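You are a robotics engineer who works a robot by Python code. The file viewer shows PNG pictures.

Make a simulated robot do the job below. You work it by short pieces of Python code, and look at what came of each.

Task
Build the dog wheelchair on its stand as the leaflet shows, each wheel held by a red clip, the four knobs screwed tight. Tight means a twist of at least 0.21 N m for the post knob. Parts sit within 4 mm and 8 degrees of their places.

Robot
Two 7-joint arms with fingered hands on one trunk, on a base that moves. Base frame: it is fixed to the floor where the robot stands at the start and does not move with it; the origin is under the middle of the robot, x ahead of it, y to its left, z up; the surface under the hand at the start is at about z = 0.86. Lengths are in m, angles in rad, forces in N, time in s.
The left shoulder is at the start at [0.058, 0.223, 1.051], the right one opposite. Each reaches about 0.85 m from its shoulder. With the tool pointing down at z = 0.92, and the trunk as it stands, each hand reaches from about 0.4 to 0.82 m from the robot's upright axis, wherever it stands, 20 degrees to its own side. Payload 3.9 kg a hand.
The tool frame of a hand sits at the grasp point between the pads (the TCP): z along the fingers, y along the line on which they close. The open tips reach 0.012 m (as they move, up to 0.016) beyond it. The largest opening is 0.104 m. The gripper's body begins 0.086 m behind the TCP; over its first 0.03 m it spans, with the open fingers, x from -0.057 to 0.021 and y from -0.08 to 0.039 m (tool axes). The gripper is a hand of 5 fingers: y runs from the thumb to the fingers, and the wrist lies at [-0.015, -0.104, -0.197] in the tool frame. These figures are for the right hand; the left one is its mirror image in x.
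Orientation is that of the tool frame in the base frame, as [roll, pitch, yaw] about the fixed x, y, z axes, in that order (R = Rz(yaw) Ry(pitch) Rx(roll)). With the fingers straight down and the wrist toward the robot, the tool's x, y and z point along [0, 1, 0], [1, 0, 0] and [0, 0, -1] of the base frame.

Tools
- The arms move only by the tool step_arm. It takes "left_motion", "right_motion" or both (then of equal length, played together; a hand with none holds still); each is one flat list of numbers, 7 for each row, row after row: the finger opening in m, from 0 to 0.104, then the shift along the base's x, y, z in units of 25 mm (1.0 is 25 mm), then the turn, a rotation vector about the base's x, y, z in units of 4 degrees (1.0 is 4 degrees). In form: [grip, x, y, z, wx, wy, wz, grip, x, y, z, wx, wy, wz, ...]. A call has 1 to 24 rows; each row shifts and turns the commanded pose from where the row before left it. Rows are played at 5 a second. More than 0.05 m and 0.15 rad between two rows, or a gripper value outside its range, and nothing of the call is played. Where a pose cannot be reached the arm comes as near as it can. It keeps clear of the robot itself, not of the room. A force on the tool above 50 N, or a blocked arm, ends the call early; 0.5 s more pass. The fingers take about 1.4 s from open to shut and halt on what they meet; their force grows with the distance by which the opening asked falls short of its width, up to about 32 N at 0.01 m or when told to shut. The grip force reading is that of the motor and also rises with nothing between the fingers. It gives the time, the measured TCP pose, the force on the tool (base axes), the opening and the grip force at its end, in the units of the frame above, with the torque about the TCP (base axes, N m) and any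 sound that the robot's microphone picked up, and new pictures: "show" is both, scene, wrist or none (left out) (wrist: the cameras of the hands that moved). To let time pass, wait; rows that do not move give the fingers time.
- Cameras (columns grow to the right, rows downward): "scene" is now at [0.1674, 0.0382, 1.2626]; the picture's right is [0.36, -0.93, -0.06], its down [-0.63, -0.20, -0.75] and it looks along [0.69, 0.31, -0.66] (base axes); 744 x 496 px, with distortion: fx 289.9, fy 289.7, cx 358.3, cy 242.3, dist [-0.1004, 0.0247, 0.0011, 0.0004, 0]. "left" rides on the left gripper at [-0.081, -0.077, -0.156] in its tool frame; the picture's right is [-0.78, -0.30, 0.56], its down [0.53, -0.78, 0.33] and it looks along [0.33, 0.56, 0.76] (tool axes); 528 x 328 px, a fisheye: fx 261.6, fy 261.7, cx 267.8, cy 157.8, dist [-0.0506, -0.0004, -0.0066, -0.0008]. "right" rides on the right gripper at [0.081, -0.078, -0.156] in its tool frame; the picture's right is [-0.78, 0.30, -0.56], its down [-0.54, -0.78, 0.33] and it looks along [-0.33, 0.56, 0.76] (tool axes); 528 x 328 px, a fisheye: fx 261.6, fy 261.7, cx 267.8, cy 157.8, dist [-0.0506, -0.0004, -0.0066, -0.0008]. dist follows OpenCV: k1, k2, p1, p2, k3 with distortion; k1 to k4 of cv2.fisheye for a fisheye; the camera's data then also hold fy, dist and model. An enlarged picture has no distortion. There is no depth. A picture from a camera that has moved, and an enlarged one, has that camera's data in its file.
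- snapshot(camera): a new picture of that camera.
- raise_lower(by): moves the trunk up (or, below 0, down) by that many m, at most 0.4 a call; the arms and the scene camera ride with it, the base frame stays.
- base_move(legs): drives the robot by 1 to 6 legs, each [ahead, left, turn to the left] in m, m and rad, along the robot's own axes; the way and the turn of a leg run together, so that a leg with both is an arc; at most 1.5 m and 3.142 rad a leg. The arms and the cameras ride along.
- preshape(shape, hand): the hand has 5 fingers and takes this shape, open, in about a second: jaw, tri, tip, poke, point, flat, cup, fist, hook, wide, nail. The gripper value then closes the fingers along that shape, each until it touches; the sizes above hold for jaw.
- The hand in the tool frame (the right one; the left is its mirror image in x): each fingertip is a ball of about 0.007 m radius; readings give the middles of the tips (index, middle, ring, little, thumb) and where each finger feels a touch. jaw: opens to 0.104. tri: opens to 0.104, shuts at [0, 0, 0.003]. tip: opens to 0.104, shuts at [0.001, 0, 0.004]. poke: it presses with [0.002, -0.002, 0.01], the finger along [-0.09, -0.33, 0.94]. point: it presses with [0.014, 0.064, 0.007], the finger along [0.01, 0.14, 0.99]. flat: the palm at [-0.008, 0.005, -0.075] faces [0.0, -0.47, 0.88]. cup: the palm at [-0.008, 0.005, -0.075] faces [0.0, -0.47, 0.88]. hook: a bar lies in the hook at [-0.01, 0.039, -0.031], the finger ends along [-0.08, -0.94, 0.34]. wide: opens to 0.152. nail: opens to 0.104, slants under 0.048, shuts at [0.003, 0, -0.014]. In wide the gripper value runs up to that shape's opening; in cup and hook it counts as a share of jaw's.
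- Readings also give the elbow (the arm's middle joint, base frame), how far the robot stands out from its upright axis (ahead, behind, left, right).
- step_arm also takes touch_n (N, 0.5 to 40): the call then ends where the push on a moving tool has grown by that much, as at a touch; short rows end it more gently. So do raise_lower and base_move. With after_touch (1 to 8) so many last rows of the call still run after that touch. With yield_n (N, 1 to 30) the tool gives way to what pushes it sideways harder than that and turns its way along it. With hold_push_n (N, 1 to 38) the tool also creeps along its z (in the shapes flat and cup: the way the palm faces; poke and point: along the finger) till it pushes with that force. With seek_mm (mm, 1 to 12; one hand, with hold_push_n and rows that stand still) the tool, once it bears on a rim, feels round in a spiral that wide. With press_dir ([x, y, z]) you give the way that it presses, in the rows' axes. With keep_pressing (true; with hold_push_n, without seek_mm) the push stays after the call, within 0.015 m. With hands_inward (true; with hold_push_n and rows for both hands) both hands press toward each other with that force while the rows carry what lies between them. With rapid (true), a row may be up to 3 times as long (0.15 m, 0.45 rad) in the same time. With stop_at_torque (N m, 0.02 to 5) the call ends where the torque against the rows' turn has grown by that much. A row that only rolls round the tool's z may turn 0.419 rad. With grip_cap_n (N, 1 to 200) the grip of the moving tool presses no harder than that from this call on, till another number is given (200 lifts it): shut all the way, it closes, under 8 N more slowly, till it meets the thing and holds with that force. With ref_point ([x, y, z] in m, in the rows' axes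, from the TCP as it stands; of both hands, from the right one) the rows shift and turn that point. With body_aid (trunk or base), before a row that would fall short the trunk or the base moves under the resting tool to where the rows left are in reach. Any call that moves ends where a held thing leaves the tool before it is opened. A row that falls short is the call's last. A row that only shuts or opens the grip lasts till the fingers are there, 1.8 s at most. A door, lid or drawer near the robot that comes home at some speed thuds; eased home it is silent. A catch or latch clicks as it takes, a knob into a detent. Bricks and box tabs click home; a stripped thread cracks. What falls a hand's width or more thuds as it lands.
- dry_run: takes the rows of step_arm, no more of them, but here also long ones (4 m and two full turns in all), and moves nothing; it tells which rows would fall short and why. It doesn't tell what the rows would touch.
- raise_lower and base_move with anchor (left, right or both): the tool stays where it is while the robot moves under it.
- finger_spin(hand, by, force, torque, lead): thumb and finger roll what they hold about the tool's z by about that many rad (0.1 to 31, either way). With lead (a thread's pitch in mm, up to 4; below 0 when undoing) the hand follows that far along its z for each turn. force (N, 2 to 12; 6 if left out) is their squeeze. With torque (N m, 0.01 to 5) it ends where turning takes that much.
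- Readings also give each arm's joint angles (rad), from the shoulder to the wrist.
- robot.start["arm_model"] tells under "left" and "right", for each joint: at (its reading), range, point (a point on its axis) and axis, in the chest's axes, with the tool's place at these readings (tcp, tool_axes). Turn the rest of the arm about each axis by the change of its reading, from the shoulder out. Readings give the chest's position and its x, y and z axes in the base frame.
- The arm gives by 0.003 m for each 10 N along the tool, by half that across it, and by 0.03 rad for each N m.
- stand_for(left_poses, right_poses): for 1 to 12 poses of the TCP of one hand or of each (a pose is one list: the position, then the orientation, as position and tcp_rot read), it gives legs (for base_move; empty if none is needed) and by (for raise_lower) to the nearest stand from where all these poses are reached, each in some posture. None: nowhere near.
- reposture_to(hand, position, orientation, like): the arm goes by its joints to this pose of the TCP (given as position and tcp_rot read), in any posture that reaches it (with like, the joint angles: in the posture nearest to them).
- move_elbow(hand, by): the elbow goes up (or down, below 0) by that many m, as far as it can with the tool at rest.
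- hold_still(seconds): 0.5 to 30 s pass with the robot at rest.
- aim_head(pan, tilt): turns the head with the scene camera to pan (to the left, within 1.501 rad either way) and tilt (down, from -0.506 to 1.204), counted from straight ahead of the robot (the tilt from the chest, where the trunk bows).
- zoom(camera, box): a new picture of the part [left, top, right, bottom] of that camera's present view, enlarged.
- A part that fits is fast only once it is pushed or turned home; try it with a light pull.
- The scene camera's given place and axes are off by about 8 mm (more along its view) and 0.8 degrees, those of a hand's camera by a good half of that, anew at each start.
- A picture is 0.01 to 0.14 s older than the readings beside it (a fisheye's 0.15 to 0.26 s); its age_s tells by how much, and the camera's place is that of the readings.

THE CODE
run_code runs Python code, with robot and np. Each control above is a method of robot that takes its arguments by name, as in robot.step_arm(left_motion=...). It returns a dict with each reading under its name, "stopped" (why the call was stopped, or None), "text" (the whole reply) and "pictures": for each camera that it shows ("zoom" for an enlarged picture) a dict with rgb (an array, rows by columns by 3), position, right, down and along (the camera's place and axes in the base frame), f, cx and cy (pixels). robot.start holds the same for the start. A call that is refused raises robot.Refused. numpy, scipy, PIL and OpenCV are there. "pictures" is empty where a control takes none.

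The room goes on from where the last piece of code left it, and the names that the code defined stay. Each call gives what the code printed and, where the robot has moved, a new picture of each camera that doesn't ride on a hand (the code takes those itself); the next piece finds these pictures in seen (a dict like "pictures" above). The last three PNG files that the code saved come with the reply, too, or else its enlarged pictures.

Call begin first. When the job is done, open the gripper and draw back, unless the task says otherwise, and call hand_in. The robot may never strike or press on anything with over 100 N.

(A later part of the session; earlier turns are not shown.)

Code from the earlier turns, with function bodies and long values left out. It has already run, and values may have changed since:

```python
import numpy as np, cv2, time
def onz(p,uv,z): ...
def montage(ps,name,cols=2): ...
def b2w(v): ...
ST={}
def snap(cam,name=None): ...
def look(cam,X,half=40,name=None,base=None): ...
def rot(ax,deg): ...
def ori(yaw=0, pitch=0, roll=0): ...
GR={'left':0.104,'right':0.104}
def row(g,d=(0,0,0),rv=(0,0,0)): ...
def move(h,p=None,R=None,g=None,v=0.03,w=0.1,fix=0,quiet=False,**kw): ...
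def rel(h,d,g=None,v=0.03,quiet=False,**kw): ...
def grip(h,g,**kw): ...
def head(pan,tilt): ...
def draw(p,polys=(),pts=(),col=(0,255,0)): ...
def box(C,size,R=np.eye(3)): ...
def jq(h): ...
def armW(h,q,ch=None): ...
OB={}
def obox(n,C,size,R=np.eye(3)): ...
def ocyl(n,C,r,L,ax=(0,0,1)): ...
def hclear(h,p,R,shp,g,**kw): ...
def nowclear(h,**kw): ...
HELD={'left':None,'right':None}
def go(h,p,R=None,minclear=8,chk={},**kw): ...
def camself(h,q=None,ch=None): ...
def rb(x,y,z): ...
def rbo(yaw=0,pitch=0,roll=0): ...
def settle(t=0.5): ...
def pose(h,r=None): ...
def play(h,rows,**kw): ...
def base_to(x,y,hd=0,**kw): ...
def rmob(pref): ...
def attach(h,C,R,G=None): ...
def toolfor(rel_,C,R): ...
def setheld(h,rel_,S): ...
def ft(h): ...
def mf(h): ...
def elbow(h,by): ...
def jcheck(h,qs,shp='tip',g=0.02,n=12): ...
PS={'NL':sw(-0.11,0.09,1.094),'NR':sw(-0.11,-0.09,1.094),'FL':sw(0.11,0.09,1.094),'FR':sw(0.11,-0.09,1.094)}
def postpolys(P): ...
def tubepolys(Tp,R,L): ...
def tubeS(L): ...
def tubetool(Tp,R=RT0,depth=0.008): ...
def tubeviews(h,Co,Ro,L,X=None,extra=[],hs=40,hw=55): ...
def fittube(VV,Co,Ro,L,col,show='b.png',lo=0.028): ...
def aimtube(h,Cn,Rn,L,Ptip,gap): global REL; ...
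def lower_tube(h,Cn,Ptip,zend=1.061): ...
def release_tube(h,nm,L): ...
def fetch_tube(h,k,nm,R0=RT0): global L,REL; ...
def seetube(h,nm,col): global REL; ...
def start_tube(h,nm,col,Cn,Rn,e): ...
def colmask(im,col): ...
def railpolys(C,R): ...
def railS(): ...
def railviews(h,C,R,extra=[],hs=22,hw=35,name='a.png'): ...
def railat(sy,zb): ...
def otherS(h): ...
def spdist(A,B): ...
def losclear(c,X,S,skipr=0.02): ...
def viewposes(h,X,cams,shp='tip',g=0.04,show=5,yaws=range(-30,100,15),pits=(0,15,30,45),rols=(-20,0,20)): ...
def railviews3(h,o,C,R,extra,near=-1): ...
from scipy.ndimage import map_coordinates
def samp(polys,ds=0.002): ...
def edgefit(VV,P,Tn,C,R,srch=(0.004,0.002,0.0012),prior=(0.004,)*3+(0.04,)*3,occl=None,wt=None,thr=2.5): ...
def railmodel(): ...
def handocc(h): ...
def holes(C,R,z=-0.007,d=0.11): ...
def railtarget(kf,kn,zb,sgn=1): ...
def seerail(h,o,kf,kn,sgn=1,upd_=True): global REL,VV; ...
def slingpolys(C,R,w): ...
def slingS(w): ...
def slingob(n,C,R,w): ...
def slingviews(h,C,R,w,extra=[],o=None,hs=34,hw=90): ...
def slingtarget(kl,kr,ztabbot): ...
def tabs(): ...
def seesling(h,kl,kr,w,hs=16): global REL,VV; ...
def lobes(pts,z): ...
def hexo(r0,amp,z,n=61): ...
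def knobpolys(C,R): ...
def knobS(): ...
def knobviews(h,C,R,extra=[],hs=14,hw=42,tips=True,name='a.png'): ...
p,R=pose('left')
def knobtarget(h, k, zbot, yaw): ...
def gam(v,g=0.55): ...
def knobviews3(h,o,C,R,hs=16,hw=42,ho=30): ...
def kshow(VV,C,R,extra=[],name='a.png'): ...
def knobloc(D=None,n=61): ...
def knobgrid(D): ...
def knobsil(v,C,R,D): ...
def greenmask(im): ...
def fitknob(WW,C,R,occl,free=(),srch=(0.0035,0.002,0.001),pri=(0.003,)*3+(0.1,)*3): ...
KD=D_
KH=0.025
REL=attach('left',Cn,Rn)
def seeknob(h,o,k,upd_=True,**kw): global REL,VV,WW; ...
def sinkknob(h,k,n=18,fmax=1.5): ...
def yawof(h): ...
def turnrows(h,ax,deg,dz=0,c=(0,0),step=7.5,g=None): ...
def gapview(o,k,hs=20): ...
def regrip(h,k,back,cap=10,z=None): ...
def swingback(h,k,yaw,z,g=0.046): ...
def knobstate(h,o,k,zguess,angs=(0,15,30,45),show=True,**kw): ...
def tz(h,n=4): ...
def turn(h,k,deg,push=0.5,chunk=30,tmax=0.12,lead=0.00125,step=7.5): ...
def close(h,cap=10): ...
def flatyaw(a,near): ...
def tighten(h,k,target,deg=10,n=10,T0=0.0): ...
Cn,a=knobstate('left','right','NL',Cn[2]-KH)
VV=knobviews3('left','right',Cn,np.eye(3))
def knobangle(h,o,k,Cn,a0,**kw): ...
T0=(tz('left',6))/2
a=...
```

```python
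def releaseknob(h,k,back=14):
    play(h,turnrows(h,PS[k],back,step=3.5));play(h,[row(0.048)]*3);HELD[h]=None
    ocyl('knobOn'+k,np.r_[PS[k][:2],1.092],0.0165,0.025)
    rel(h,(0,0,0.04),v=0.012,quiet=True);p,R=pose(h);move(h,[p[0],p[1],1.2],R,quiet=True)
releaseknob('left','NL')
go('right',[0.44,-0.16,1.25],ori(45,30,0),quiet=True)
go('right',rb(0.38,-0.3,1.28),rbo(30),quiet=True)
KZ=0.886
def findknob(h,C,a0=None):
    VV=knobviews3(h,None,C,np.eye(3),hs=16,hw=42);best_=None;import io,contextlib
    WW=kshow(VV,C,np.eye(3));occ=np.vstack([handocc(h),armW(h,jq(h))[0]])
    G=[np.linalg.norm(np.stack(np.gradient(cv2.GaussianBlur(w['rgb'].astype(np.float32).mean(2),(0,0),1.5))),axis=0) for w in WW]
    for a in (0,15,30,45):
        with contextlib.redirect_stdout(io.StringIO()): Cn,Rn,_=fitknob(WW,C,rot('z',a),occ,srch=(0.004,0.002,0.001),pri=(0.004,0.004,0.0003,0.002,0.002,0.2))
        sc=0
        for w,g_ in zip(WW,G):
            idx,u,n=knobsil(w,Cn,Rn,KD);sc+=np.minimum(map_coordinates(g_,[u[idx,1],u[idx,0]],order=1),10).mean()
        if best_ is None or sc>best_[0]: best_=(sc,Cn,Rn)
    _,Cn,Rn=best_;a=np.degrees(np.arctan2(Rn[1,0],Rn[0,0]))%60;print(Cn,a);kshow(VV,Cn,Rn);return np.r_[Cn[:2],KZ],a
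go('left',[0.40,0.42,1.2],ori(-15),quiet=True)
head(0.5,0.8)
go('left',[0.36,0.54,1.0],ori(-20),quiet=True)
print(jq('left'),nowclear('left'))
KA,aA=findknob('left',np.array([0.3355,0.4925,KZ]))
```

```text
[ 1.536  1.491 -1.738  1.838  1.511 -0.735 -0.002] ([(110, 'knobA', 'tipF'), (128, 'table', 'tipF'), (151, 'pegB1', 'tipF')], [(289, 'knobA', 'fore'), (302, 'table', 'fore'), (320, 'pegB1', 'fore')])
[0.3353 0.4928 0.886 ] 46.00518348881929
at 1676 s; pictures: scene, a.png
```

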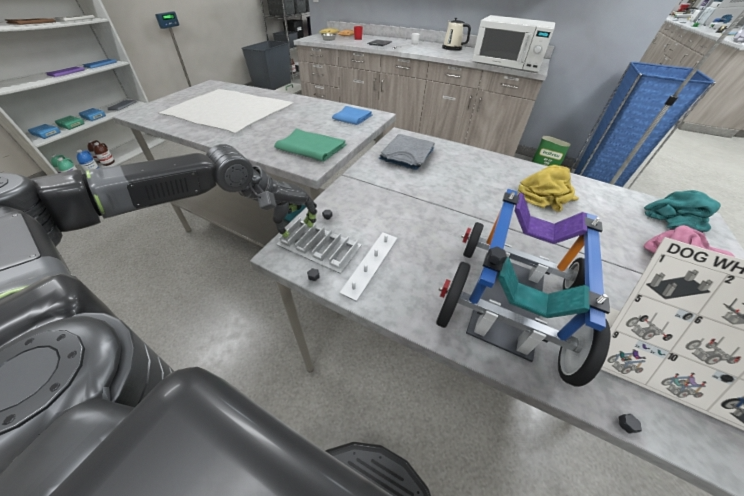

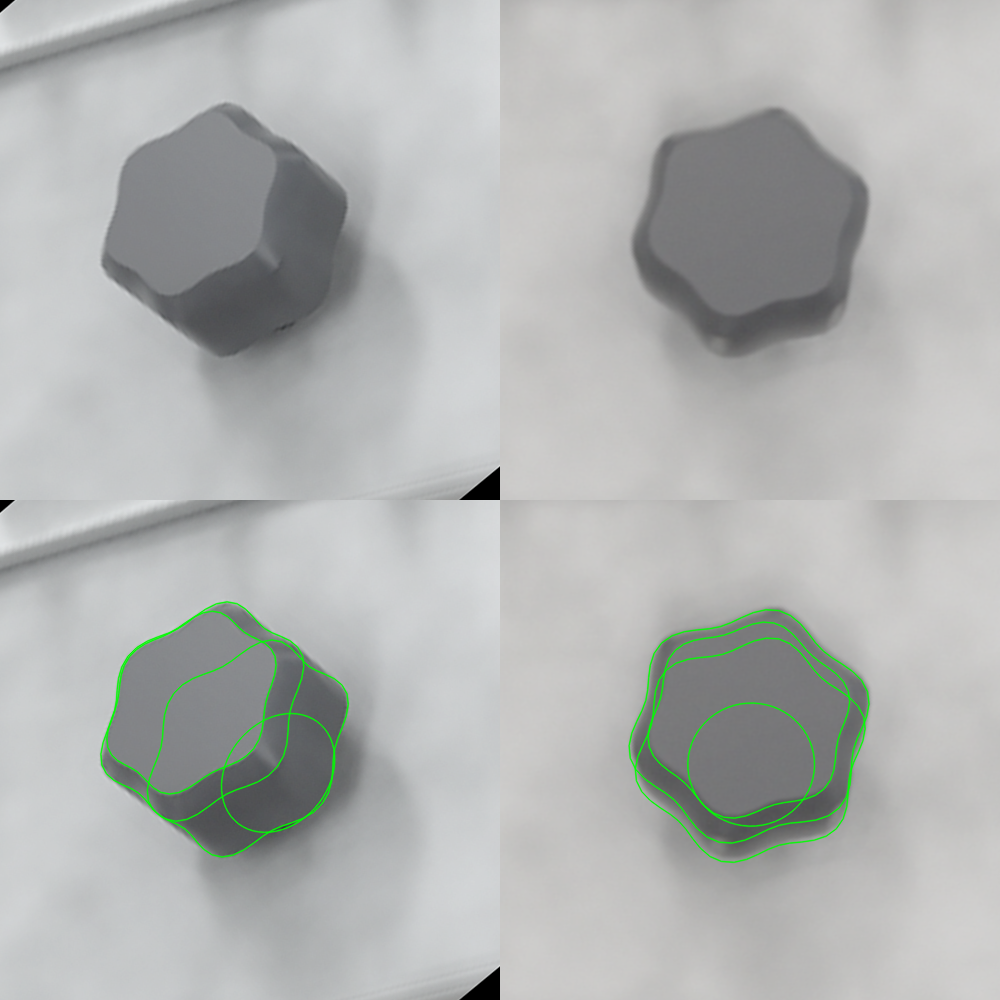

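```python
S=snap('scene');c_=[onz(S,u,0.864) for u in((342,273),(277,245),(361,247))];print(c_,[k for k in OB])
xr0=min(c_[0][0],c_[1][0]);obox('rack',[(xr0+c_[2][0])/2,(c_[0][1]+c_[1][1])/2,0.876],(c_[2][0]-xr0,abs(c_[1][1]-c_[0][1]),0.03))
def pickknob(h,nm,C,a,near):
    global REL
    Rg=ori(flatyaw(a,near));Pg=C-[0,0,0.0045]+Rg@np.array([0,0.0008,0]);ocyl(nm,C-[0,0,KH/2],0.0165,KH)
    if abs(GR[h]-0.048)>0.003: grip(h,0.048)
    go(h,Pg+[0,0,0.06],Rg,quiet=True)
    go(h,Pg,Rg,v=0.008,minclear=4)
    close(h,10);ft(h);assert 0.02<ST[h+'_finger_gap']<0.031
    REL=attach(h,C,rot('z',a));setheld(h,REL,knobS());rmob(nm)
    rel(h,(0,0,0.03),v=0.008,quiet=True);ft(h)
pickknob('left','knobA',KA,aA,-30)
p,R=pose('left');go('left',[p[0]+0.05,p[1]-0.05,1.19],R,quiet=True)
base_to(0.1,0.12,0)
head(0.05,0.65)
go('left',*toolfor(REL,*knobtarget('left','FL',1.15,25)),quiet=True)
go('left',*toolfor(REL,*knobtarget('left','FL',1.105,25)),v=0.01,minclear=4)
print(jq('left'),nowclear('left'))
o=viewposes('right',PS['FL']+[0,0,0.01],[(0.55,-0.12,1.23),(0.5,-0.1,1.22),(0.55,-0.14,1.26)],shp='tri',yaws=range(15,110,15),pits=(30,45,60),rols=(-20,0,20),show=5)
Cn,Rn,e=seeknob('left',None,'FL')
```

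```text
[array([0.3852, 0.4379, 0.864 ]), array([0.3767, 0.6569, 0.864 ]), array([0.4929, 0.4414, 0.864 ])] ['table', 'plate', 'pillarNL', 'pillarNR', 'pillarFL', 'pillarFR', 'leaf', 'leafbase', 'leafgusset', 'knobD', 'knobA', 'knobB', 'A1bar', 'A1postL', 'A1stubL', 'A1postR', 'A1stubR', 'A2bar', 'A2postL', 'A2stubL', 'A2postR', 'A2stubR', 'wNL', 'wNR', 'clipNR', 'clipNL', 'wFL', 'wFR', 'clipFL', 'clipFR', 'pegO2', 'tubeFR', 'pegO1', 'tubeFL', 'pegB2', 'tubeNR', 'pegB1', 'tubeNL', 'railLon', 'railRon', 'purpleF', 'purpleS1', 'purpleT1', 'purpleS-1', 'purpleT-1', 'tealF', 'tealS1', 'tealT1', 'tealS-1', 'tealT-1', 'knobOnNL']
 to [0.336 0.492 0.882] ik True hand (-2, 'rack', 'finger') arm (172, 'knobA', 'fore')  cam 48 q [ 1.32  1.33 -1.88  1.69  1.93 -0.47 -0.76]
every row is in reach
Traceback (most recent call last):
  File "code209", line 12, in <module>
    pickknob('left','knobA',KA,aA,-30)
    ~~~~~~~~^^^^^^^^^^^^^^^^^^^^^^^^^^
  File "code209", line 8, in pickknob
    go(h,Pg,Rg,v=0.008,minclear=4)
    ~~^^^^^^^^^^^^^^^^^^^^^^^^^^^^
RuntimeError: not moved
at 1677 s; pictures: scene
```

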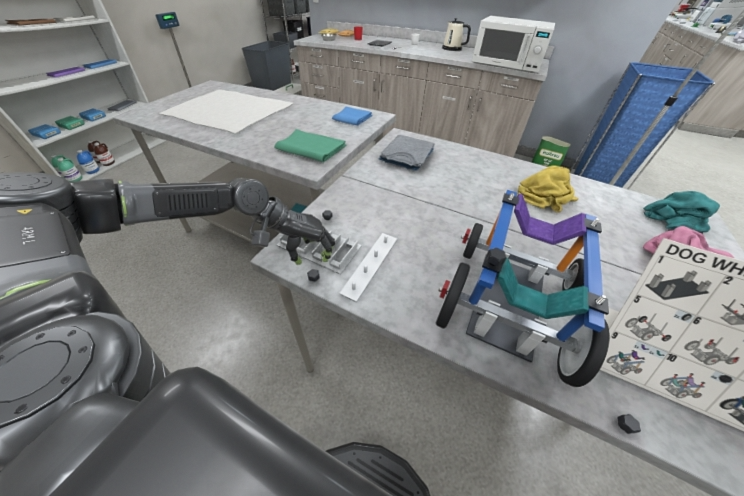

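```python
Rr=rot('z',2.2);obox('rack',np.array([0.3852,0.4379,0.876])+Rr@np.array([0.054,0.11,0]),(0.108,0.22,0.03),Rr)
settle();V_=[look('scene',np.array([0.38,0.48,0.88]),30),look('left',np.array([0.38,0.48,0.88]),70)]
montage([draw(v,box(OB['rack'][1],OB['rack'][2]*2,Rr)) for v in V_],'a.png')
Rg=ori(flatyaw(aA,-30));print(hclear('left',KA-[0,0,0.0045],Rg,'tri',0.046))
```

```text
[(6, 'knobA', 'tipT'), (6, 'rack', 'finger'), (10, 'table', 'tipF')]
at 1678 s; pictures: scene, a.png
```

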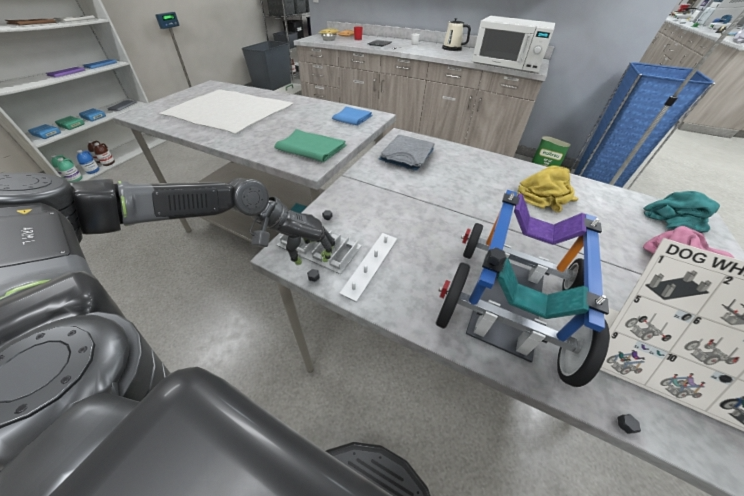

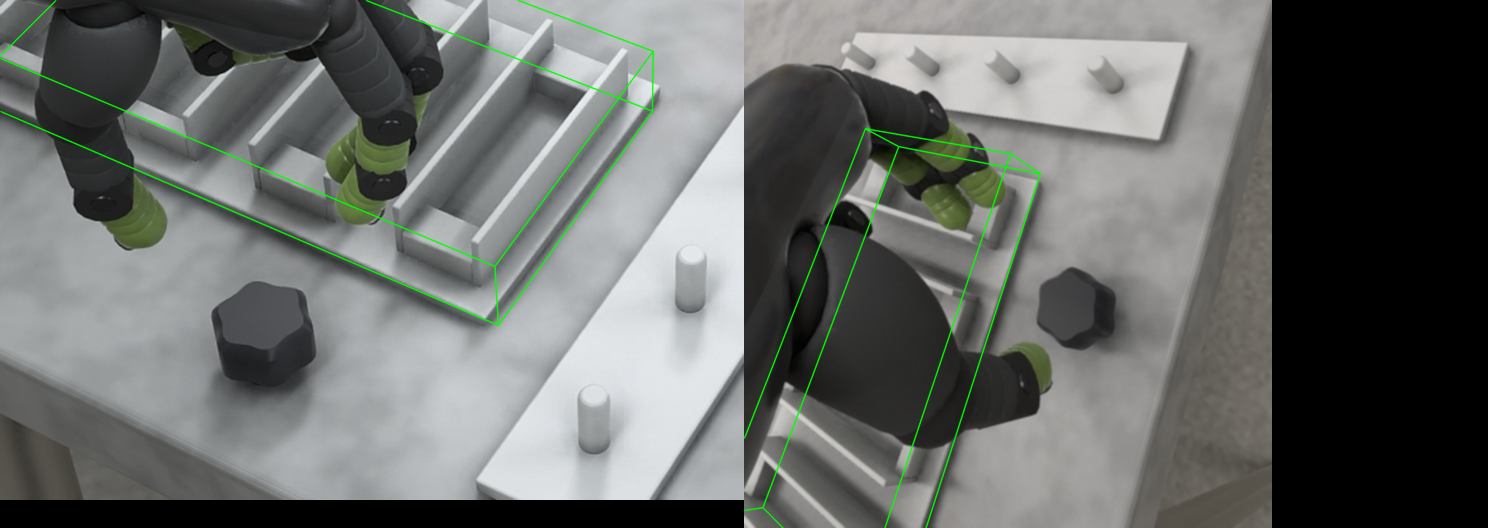

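```python
pickknob('left','knobA',KA,aA,-30)
p,R=pose('left');go('left',[p[0]+0.05,p[1]-0.05,1.19],R,quiet=True)
base_to(0.1,0.12,0)
head(0.05,0.65)
go('left',*toolfor(REL,*knobtarget('left','FL',1.15,25)),quiet=True)
go('left',*toolfor(REL,*knobtarget('left','FL',1.105,25)),v=0.01,minclear=4)
print(jq('left'),nowclear('left'))
o=viewposes('right',PS['FL']+[0,0,0.01],[(0.55,-0.12,1.23),(0.5,-0.1,1.22),(0.55,-0.14,1.26)],shp='tri',yaws=range(15,110,15),pits=(30,45,60),rols=(-20,0,20),show=5)
Cn,Rn,e=seeknob('left',None,'FL')
```

```text
left p [0.336  0.4924 0.8812] yaw,pitch,roll -43.7 0.1 0.1 F [-0.  -1.1 -0.7] T [0.03 0.01 0.  ] gap 0.0482 gf 0.0
t 1683.8 I [-9.  18.6  4. ] M [ 8.8 19.2  4.5] T [ -0.7 -20.9   3. ] gf 10.4 F [ 0.2 -0.1  0.4]
t 1685.0 I [-9.  18.6  4. ] M [ 8.8 19.2  4.5] T [ -0.3 -20.3   2.9] gf 9.9 F [-0.1  0.2  0.2]
base [0.1048 0.1223] -0.2 None
left p [0.6254 0.1223 1.1254] yaw,pitch,roll 25.0 -0.0 0.2 F [-0.7  0.1 -0.9] T [ 0.01 -0.   -0.02] gap 0.0236 gf 9.5
[ 1.815  0.176 -1.682  1.531  1.18  -1.644  1.766] ([(23, 'A2postL', 'tipT'), (34, 'purpleT1', 'tipF'), (36, 'purpleS1', 'tipT')], [(201, 'knobOnNL', 'fore'), (210, 'A2postL', 'fore'), (211, 'railLon', 'fore')])
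70 [ 0.703 -0.037  1.205] (60, 45, 0) 99 81 70 39 [ 0.95  0.56 -0.34  1.4   1.72 -1.08 -0.75] 0.79
66 [ 0.693 -0.054  1.164] (60, 30, 0) 66 88 81 38 [ 1.01  0.61 -0.45  1.39  1.6  -1.21 -0.66] 0.85
58.85400040982277 [ 0.715 -0.024  1.206] (60, 45, -20) 100 59 74 35 [ 0.95  0.57 -0.39  1.47  1.66 -0.98 -1.01] 0.75
55 [ 0.666 -0.02   1.164] (75, 30, 0) 55 55 71 24 [ 1.06  0.54 -0.46  1.3   1.74 -1.38 -0.83] 0.94
49 [ 0.703 -0.017  1.175] (60, 45, 0) 69 76 49 40 [ 0.89  0.54 -0.37  1.42  1.7  -1.02 -0.78] 0.81
 knob dC [-0.3  1.3  0.9] tilt [0.2 0. ] dyaw -2.5 n [100, 105] res 0.13 {}
 mouth-tip [-0.7  1.5 10.9] F [-0.38  0.14 -0.49] T [ 0.    0.   -0.01]
at 1697 s; pictures: scene, a.png
```

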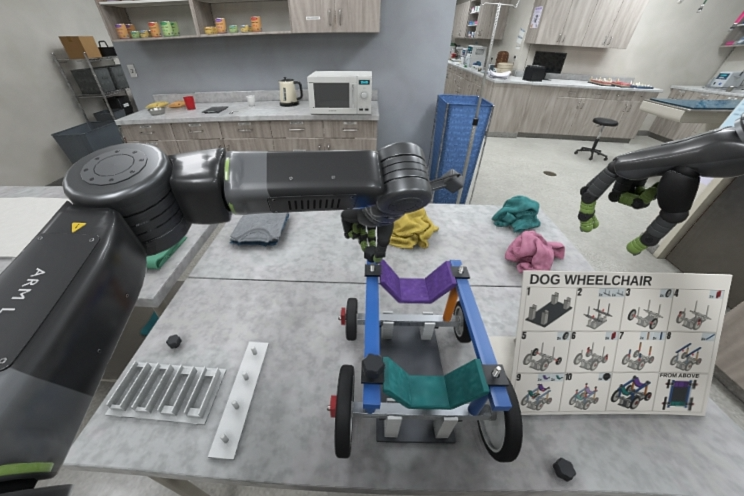

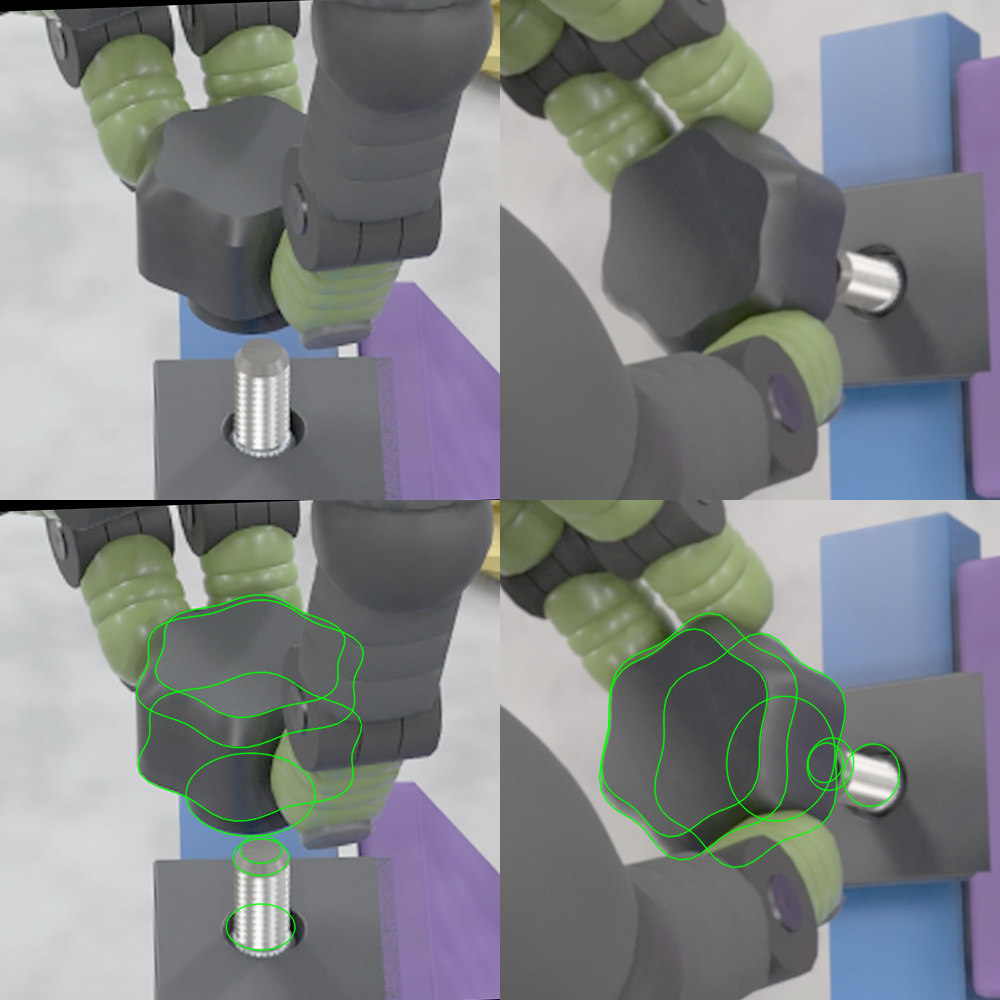

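```python
PS['FL'][0]-=0.0007
def seatknob(h,k,yaw,o=None):
    for zz in (1.0995,1.098):
        move(h,*toolfor(REL,*knobtarget(h,k,zz,yaw)),v=0.005,quiet=True)
        Cn,Rn,e=seeknob(h,o,k)
        if np.linalg.norm(e[:2])<0.0007: break
    assert np.linalg.norm(e[:2])<0.0013
    g=GR[h];play(h,[row(g,(-e[0]*0.7,-e[1]*0.7,-(e[2]-0.001)))]+[row(g)]*3)
    sinkknob(h,k,n=14)
    return seeknob(h,o,k)
Cn,Rn,e=seatknob('left','FL',25)
```

```text
knob dC [ 0.5  0.7 -0.7] tilt [-0.6 -0.3] dyaw -3.3 n [94, 101] res 0.21 {}
 mouth-tip [0.6 0.8 3.8] F [ 0.13 -0.1  -0.49] T [-0.01  0.01  0.04]
 knob dC [ 0.1  0.1 -0.2] tilt [-0.3  0.1] dyaw -0.2 n [94, 106] res 0.16 {}
 mouth-tip [0.3 0.1 2.6] F [ 0.02  0.37 -0.37] T [0.02 0.01 0.01]
  depth 0.1 [ 0.33 -0.14 -0.2 ]
  depth 1.3 [-0.14 -0.26 -0.39]
  depth 2.4 [ 0.23 -0.17 -0.26]
  depth 3.4 [ 0.15  0.18 -0.07]
  depth 4.5 [0.36 0.3  0.12]
  depth 5.5 [-0.5   0.28 -0.18]
  depth 6.3 [-0.09 -0.17 -0.18]
  depth 7.3 [-0.31 -0.32 -0.22]
  depth 8.1 [ 0.07 -0.1  -0.18]
  depth 9.3 [ 0.07 -0.45 -0.52]
  depth 10.3 [-0.16  0.19 -0.09]
  depth 11.2 [-0.52  0.24  1.59]
 knob dC [ 0.3 -0.3  1. ] tilt [-0.2  0.2] dyaw 2.8 n [100, 98] res 0.1 {}
 mouth-tip [ -0.2  -0.2 -10.1] F [0.05 0.16 2.24] T [ 0.01 -0.04  0.03]
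at 1711 s; pictures: scene, a.png
```

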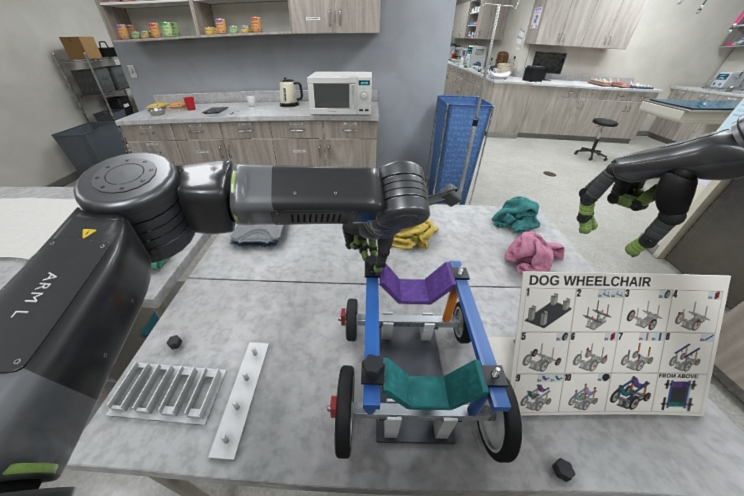

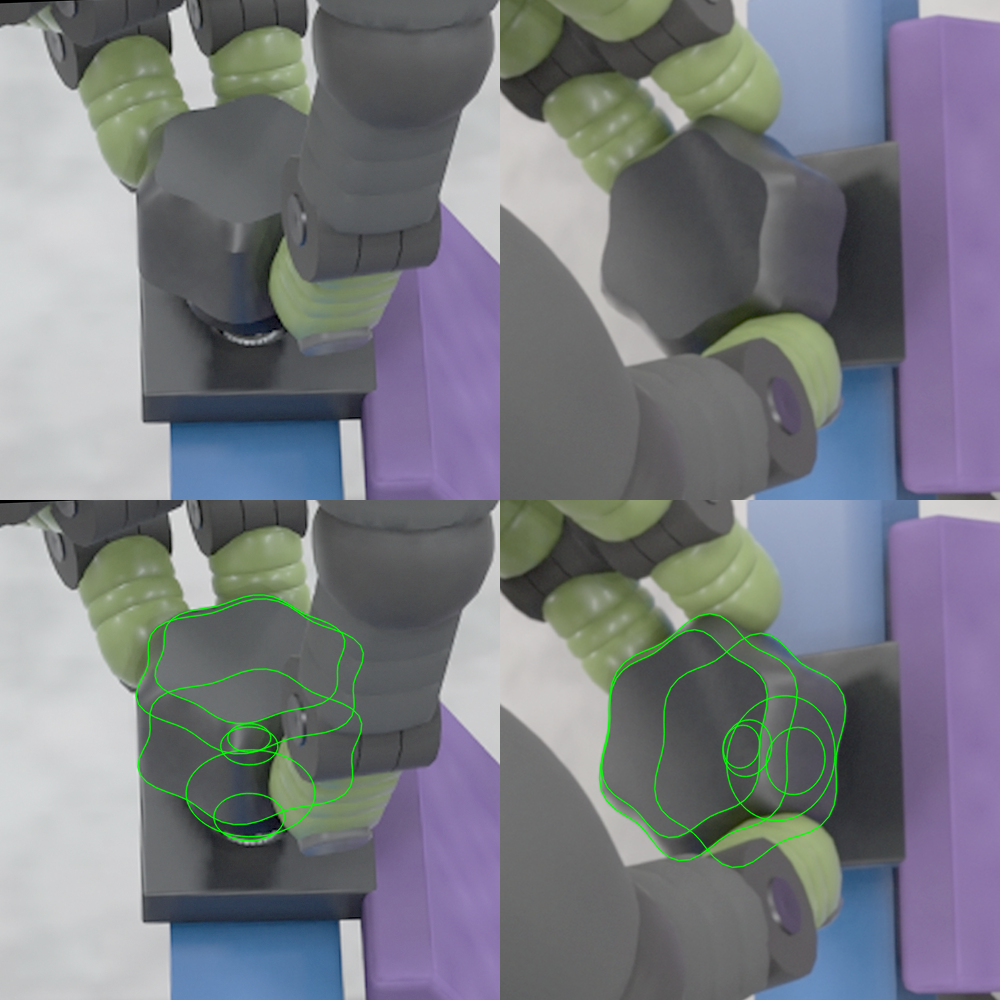

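```python
def startknob(h,k):
    turn(h,k,120,push=2.5);g=GR[h]
    for i in range(5):
        play(h,[row(g,(0,0,0.0007))]+[row(g)]*3);F=mf(h);print(' pull',F)
        if F[2]<-1.3: break
    play(h,[row(g,(0,0,-0.001))]+[row(g)]*2);return F[2]<-1.3
def rundown(h,k,n,zb,y0=15,ymin=-100,o=None,emax=1.36):
    global Cn,a
    for s in range(n):
        swingback(h,k,y0,zb+KH-0.0045)
        if b2w(ST[h+'_elbow'])[2]>emax: elbow(h,-0.06)
        Cn,a=knobstate(h,o,k,zb);zb=0.5*zb+0.5*(Cn[2]-KH)
        y=flatyaw(a,y0);swingback(h,k,y,zb+KH-0.0045);close(h,11)
        ok=turn(h,k,min(125,y-ymin),chunk=42,step=7)
        if not ok: print('torque rose: Tz',tz(h));return zb,True
        zb-=0.00042
    return zb,False
assert startknob('left','FL')
zb,done=rundown('left','FL',6,1.0846);print(zb,done,jq('left'),camself('left'))
```

```text
yaw -5 z 1.1045 F [ 0.56 -0.37  0.23] Tz 0.04
  yaw -35 z 1.1040 F [ 1.12 -1.84  2.24] Tz 0.03
  yaw -65 z 1.1041 F [ 0.77 -1.7   2.5 ] Tz 0.05
  yaw -95 z 1.1039 F [0.43 0.01 3.35] Tz 0.03
 pull [-0.23  0.26  1.61]
 pull [-0.23  0.51  0.69]
 pull [-0.39 -0.02 -0.38]
 pull [-0.57 -0.24 -3.43]
 knob bottom 1.0839 xy [-0.1 -1.2] lobe angle 52.4
  yaw -20 z 1.1050 F [-0.05  0.53  0.06] Tz 0.03
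  yaw -62 z 1.1049 F [0.52 0.24 0.1 ] Tz 0.06
  yaw -100 z 1.1046 F [ 0.79 -2.18  0.35] Tz 0.04
 knob bottom 1.0842 xy [-0.6 -0.1] lobe angle 54.2
  yaw -18 z 1.1044 F [-0.54  0.54  0.52] Tz 0.06
  yaw -60 z 1.1040 F [0.55 1.63 0.36] Tz 0.03
  yaw -100 z 1.1039 F [0.37 0.45 0.21] Tz 0.00
 knob bottom 1.0829 xy [ 0.1 -1. ] lobe angle 55.2
  yaw -16 z 1.1035 F [-1.01  2.08 -0.06] Tz 0.02
  yaw -59 z 1.1035 F [ 0.76  0.99 -0.25] Tz 0.06
  yaw -100 z 1.1032 F [ 0.24 -1.38  0.03] Tz 0.02
 knob bottom 1.0838 xy [-0.8 -0.4] lobe angle 52.6
  yaw -19 z 1.1039 F [-0.03  3.39  0.49] Tz 0.01
  yaw -61 z 1.1039 F [ 0.75 -1.05  0.12] Tz 0.02
  yaw -100 z 1.1035 F [ 1.09 -2.49  0.18] Tz 0.03
elbow [0.4356 0.4037 1.3043] [ 1.702  0.241 -1.614  1.609  1.052 -1.59   1.627] None
 knob bottom 1.0826 xy [-0.3 -0.5] lobe angle 54.7
  yaw -17 z 1.1032 F [-0.56  0.41 -0.51] Tz 0.02
  yaw -59 z 1.1026 F [-0.11  1.49  0.02] Tz 0.03
  yaw -100 z 1.1027 F [1.06 1.02 0.73] Tz 0.03
 knob bottom 1.0831 xy [-0.9 -0.6] lobe angle 54.5
  yaw -18 z 1.1029 F [-0.5   1.23  0.08] Tz 0.08
  yaw -59 z 1.1027 F [ 0.84 -0.18 -0.07] Tz 0.02
  yaw -100 z 1.1026 F [ 0.38 -1.24  0.04] Tz 0.05
1.0822903877886847 False [ 1.482  0.304 -1.306  1.127  1.916 -1.363 -0.956] 19
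at 1816 s; pictures: scene, a.png
```

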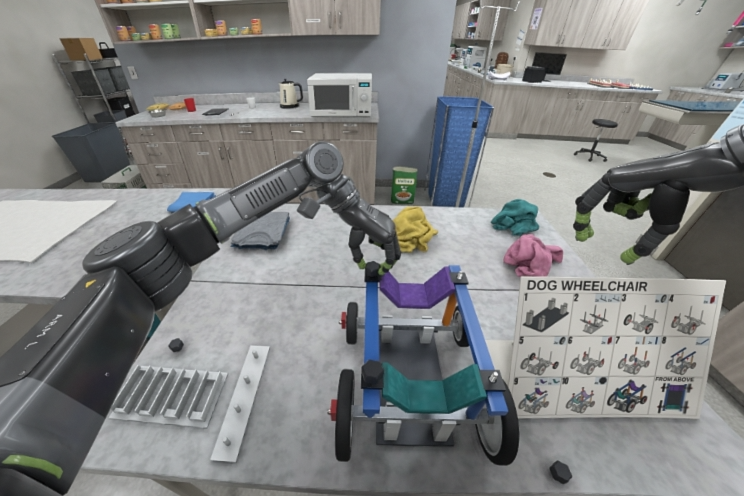

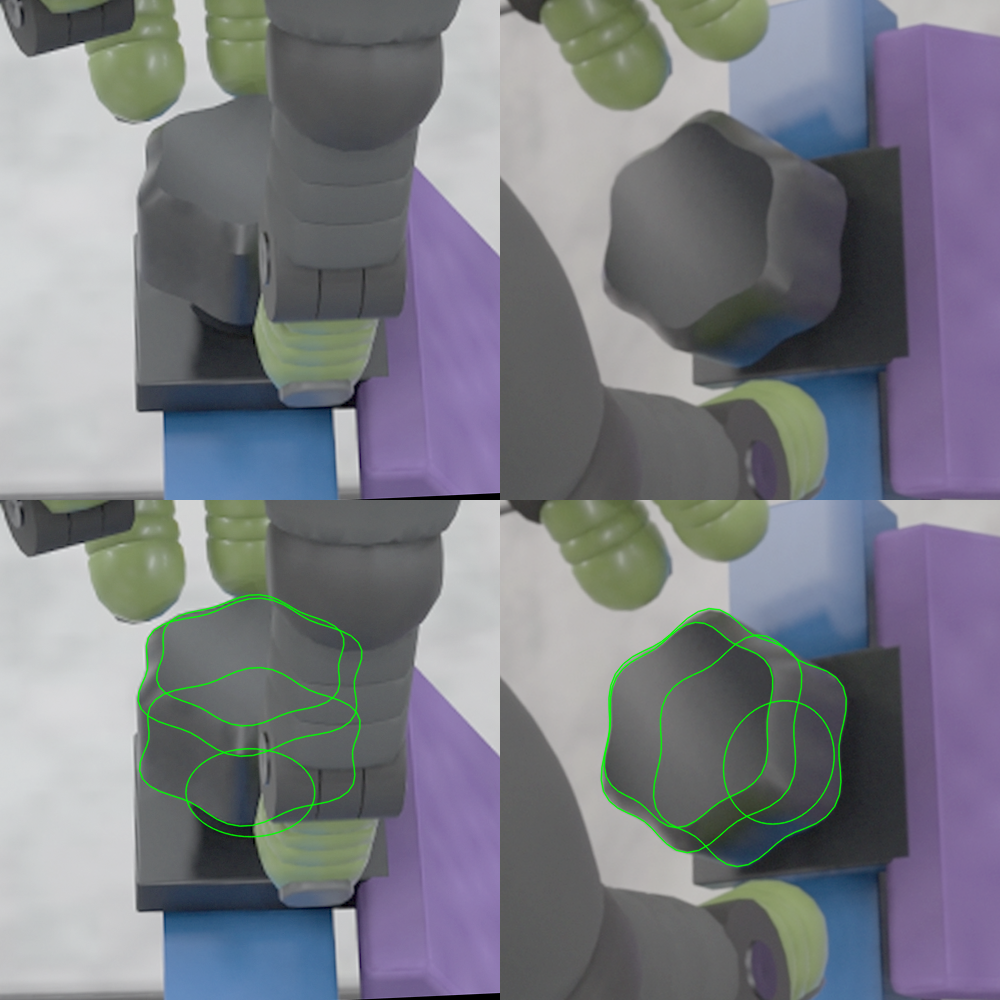

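```python
zb,done=rundown('left','FL',8,zb,ymin=-97);print(zb,done,jq('left'),camself('left'))
```

```text
knob bottom 1.0819 xy [ 0.7 -0.7] lobe angle 54.0
  yaw -18 z 1.1025 F [ 0.22  0.74 -0.32] Tz 0.03
  yaw -60 z 1.1023 F [ 0.53  0.92 -0.09] Tz 0.03
  yaw -97 z 1.1021 F [ 1.04 -0.15  0.29] Tz 0.04
 knob bottom 1.0813 xy [ 0.2 -1.1] lobe angle 58.1
  yaw -14 z 1.1026 F [-0.54  1.59  0.19] Tz 0.04
  yaw -56 z 1.1027 F [0.74 0.76 0.09] Tz 0.04
  yaw -97 z 1.1026 F [ 1.   -1.84  0.  ] Tz 0.03
 knob bottom 1.0815 xy [-0.6 -1.1] lobe angle 55.0
  yaw -17 z 1.1017 F [ 0.61  1.13 -0.11] Tz 0.03
  yaw -59 z 1.1016 F [ 2.32 -0.99 -0.97] Tz 0.04
  yaw -97 z 1.1013 F [ 1.87 -0.09  0.18] Tz 0.00
 knob bottom 1.0793 xy [-0.3 -0.6] lobe angle 54.3
  yaw -18 z 1.1008 F [-0.89  0.69 -0.37] Tz 0.05
  yaw -60 z 1.1005 F [-1.13  1.81  0.34] Tz 0.07
  yaw -97 z 1.1004 F [-0.12  0.96 -0.25] Tz 0.03
 knob bottom 1.0804 xy [-0.4 -0.9] lobe angle 60.0
  yaw -12 z 1.1004 F [ 0.28  0.37 -0.01] Tz 0.02
  yaw -54 z 1.1002 F [ 0.46  0.51 -0.19] Tz 0.03
  yaw -95 z 1.1001 F [ 0.34  0.74 -0.17] Tz 0.07
 knob bottom 1.0800 xy [-0.5 -1. ] lobe angle 1.9
  yaw -10 z 1.1007 F [0.01 0.39 0.41] Tz 0.06
  yaw -52 z 1.1004 F [2.14 0.41 0.34] Tz 0.11
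  > stopped in row 7 (left hand): the torque grew by the amount asked; the commanded pose is now the measured one
STOPPED: stopped in row 7 (left hand): the torque grew by the amount asked; the commanded pose is now the measured one
  yaw -92 z 1.0998 F None Tz 0.27
torque rose: Tz 0.265
1.0798093440464482 True [ 1.546  0.36  -1.461  1.222  1.97  -1.19  -0.826] 32
at 1914 s; pictures: scene, a.png
```

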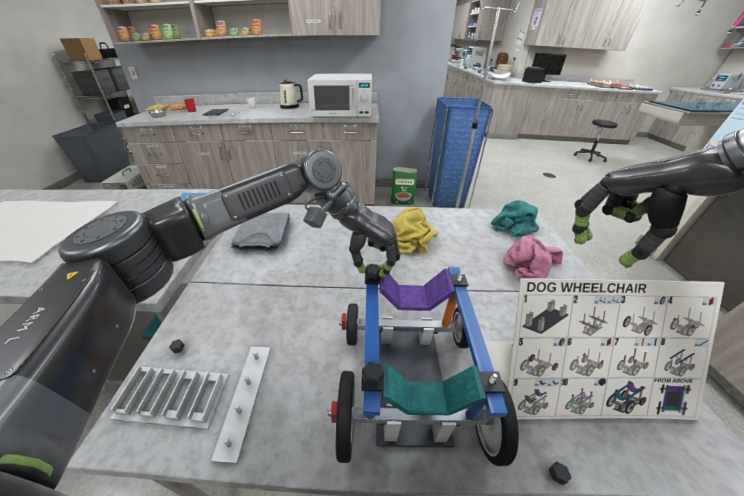

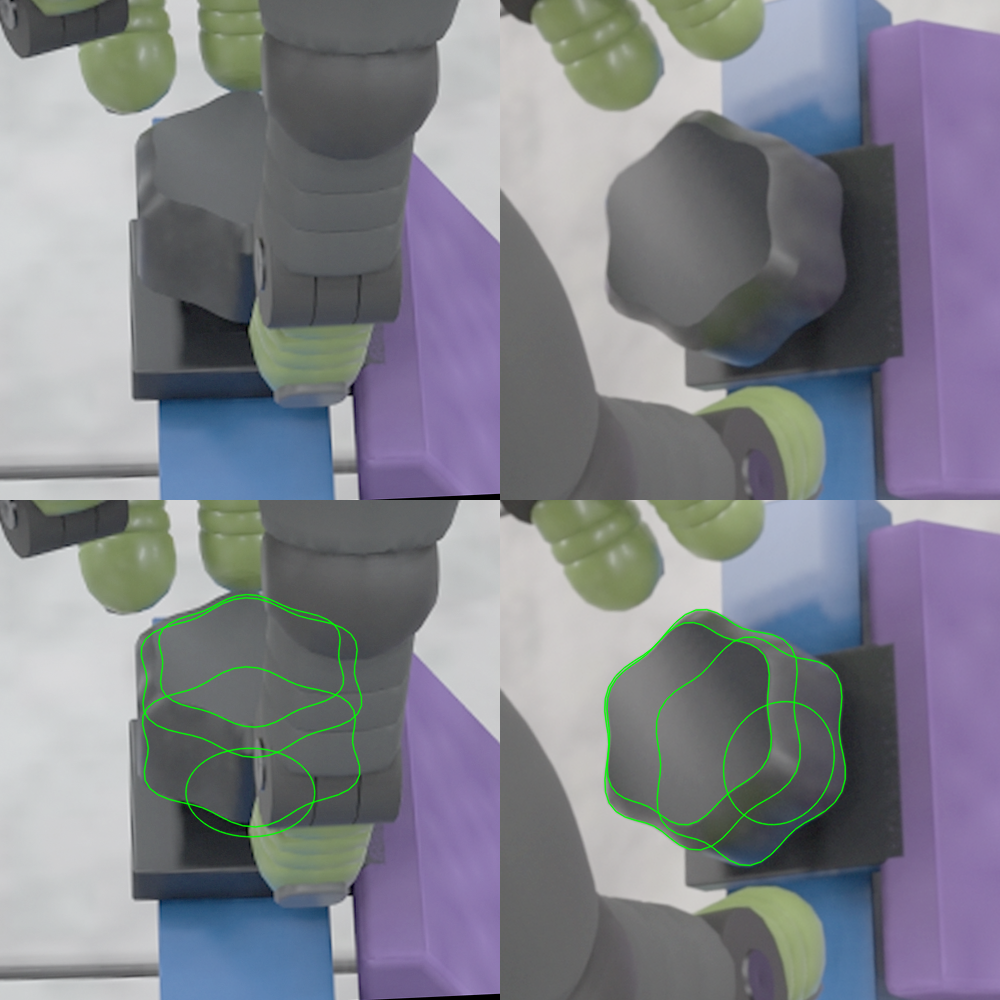

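```python
def finaltight(h,k,y0=0,o=None,target=0.285,n=14,zb=1.0795):
    global Cn,a
    play(h,turnrows(h,PS[k],9,step=3))
    swingback(h,k,y0,zb+KH-0.005);Cn,a=knobstate(h,o,k,zb);Cn[2]=zb+KH
    swingback(h,k,flatyaw(a,y0),zb+KH-0.005);T0=tz(h,6)/2;print('zero %.3f'%T0)
    a=a0=knobangle(h,o,k,Cn,a);close(h,20);ys=yawof(h);tp=0
    for i in range(n):
        t=tighten(h,k,0.3,4 if tp>0.2 or i<4 else 7,1,T0);a=knobangle(h,o,k,Cn,a-1.5)
        if t>target or (i>3 and t<0.08): break
        tp=t
    print('end: twist %.3f, knob turned %.1f, hand %.1f'%(tz(h,6)-T0,a0-a,ys-yawof(h)))
finaltight('left','FL',y0=-10)
```

```text
knob bottom 1.0801 xy [ 0.1 -0.7] lobe angle 21.1
zero 0.004
   knob angle 21.0
  yaw -13 F [-0.76  0.45 -0.15] Tz 0.03 then -0.004 I [-9. 19.  4.] M [ 8. 19.  4.] T [ -2. -22.   3.] gf 13.8
   knob angle 22.0
  yaw -17 F [-0.08  1.   -0.43] Tz 0.08 then 0.116 I [-9. 19.  4.] M [ 8. 18.  4.] T [ -1. -20.   3.] gf 19.5
   knob angle 21.3
  yaw -21 F [-0.83  2.12  0.  ] Tz 0.14 then 0.166 I [-9. 19.  4.] M [ 8. 19.  4.] T [ -1. -20.   3.] gf 20.6
   knob angle 21.0
  yaw -24 F [-0.51  2.48  0.23] Tz 0.25 then 0.232 I [-10.  18.   4.] M [ 9. 17.  4.] T [ -1. -20.   3.] gf 20.2
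   knob angle 20.8
  yaw -28 F [ 0.7   0.68 -0.06] Tz 0.29 then 0.236 I [-8. 20.  4.] M [10. 18.  4.] T [  0. -20.   4.] gf 19.7
   knob angle 18.7
  yaw -32 F [-0.7   0.9  -0.16] Tz 0.30 then 0.273 I [-10.  20.   4.] M [10. 18.  3.] T [  0. -20.   3.] gf 20.0
   knob angle 16.8
  yaw -36 F [ 2.19  0.13 -0.08] Tz 0.25 then 0.256 I [-9. 20.  4.] M [10. 18.  4.] T [  1. -20.   2.] gf 20.0
   knob angle 11.4
  yaw -40 F [2.74 0.92 0.15] Tz 0.34 then 0.316 I [-9. 20.  4.] M [ 8. 17.  4.] T [ -0. -20.   3.] gf 19.8
   knob angle 10.5
end: twist 0.299, knob turned 10.6, hand 31.3
at 1955 s; pictures: scene, a.png
```

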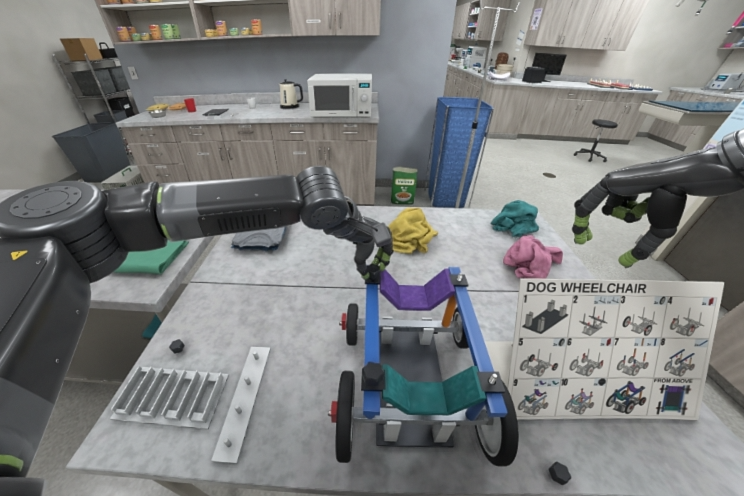

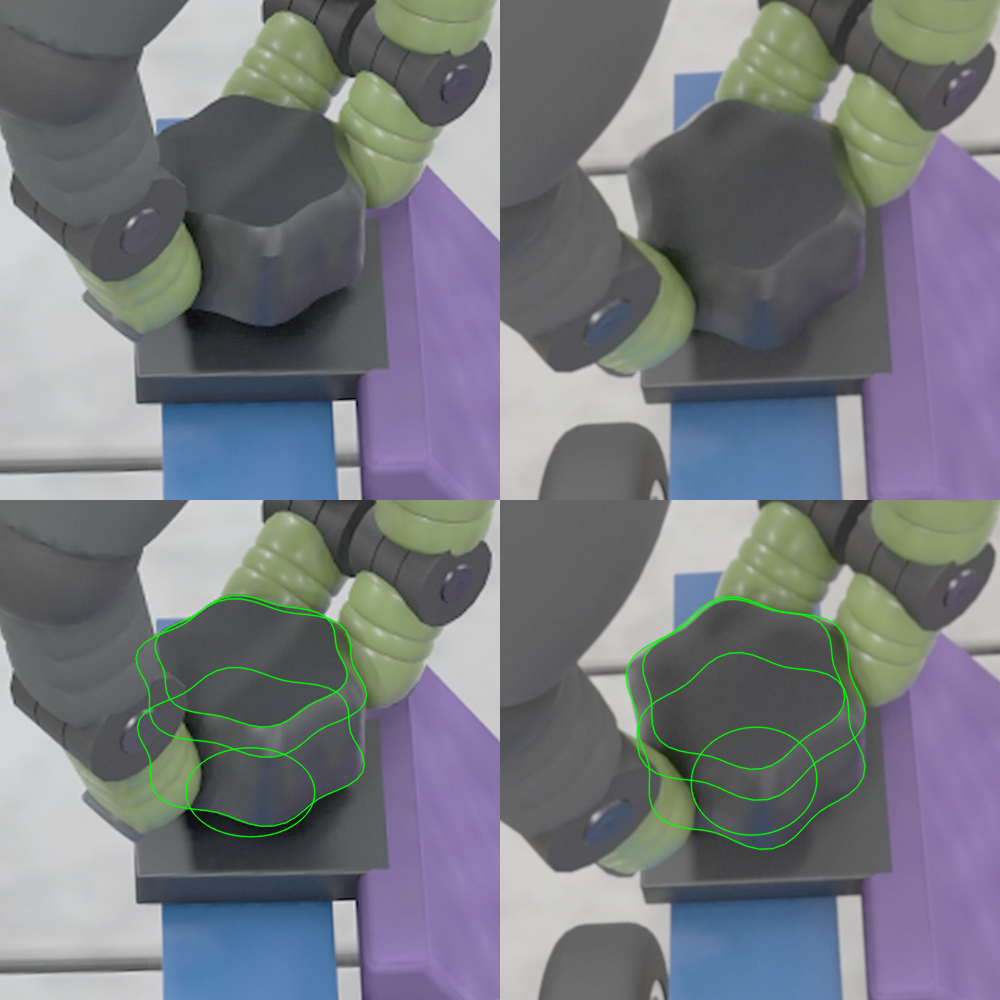

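```python
releaseknob('left','FL')
go('left',[0.56,0.5,1.2],ori(-10),quiet=True)
head(0.6,0.7)
go('left',[0.58,0.64,1.0],ori(-10),quiet=True)
print(jq('left'),nowclear('left'))
KB,aB=findknob('left',np.array([0.555,0.598,KZ]))
```

```text
[ 1.529  1.424 -1.737  1.47   1.707 -0.723 -0.194] ([(106, 'knobB', 'tipT'), (116, 'rack', 'tipT'), (127, 'table', 'tipF')], [(268, 'rack', 'fore'), (284, 'knobB', 'fore'), (297, 'table', 'fore')])
[0.5542 0.5989 0.8856] 0.10295115854804328
at 1970 s; pictures: scene, a.png
```

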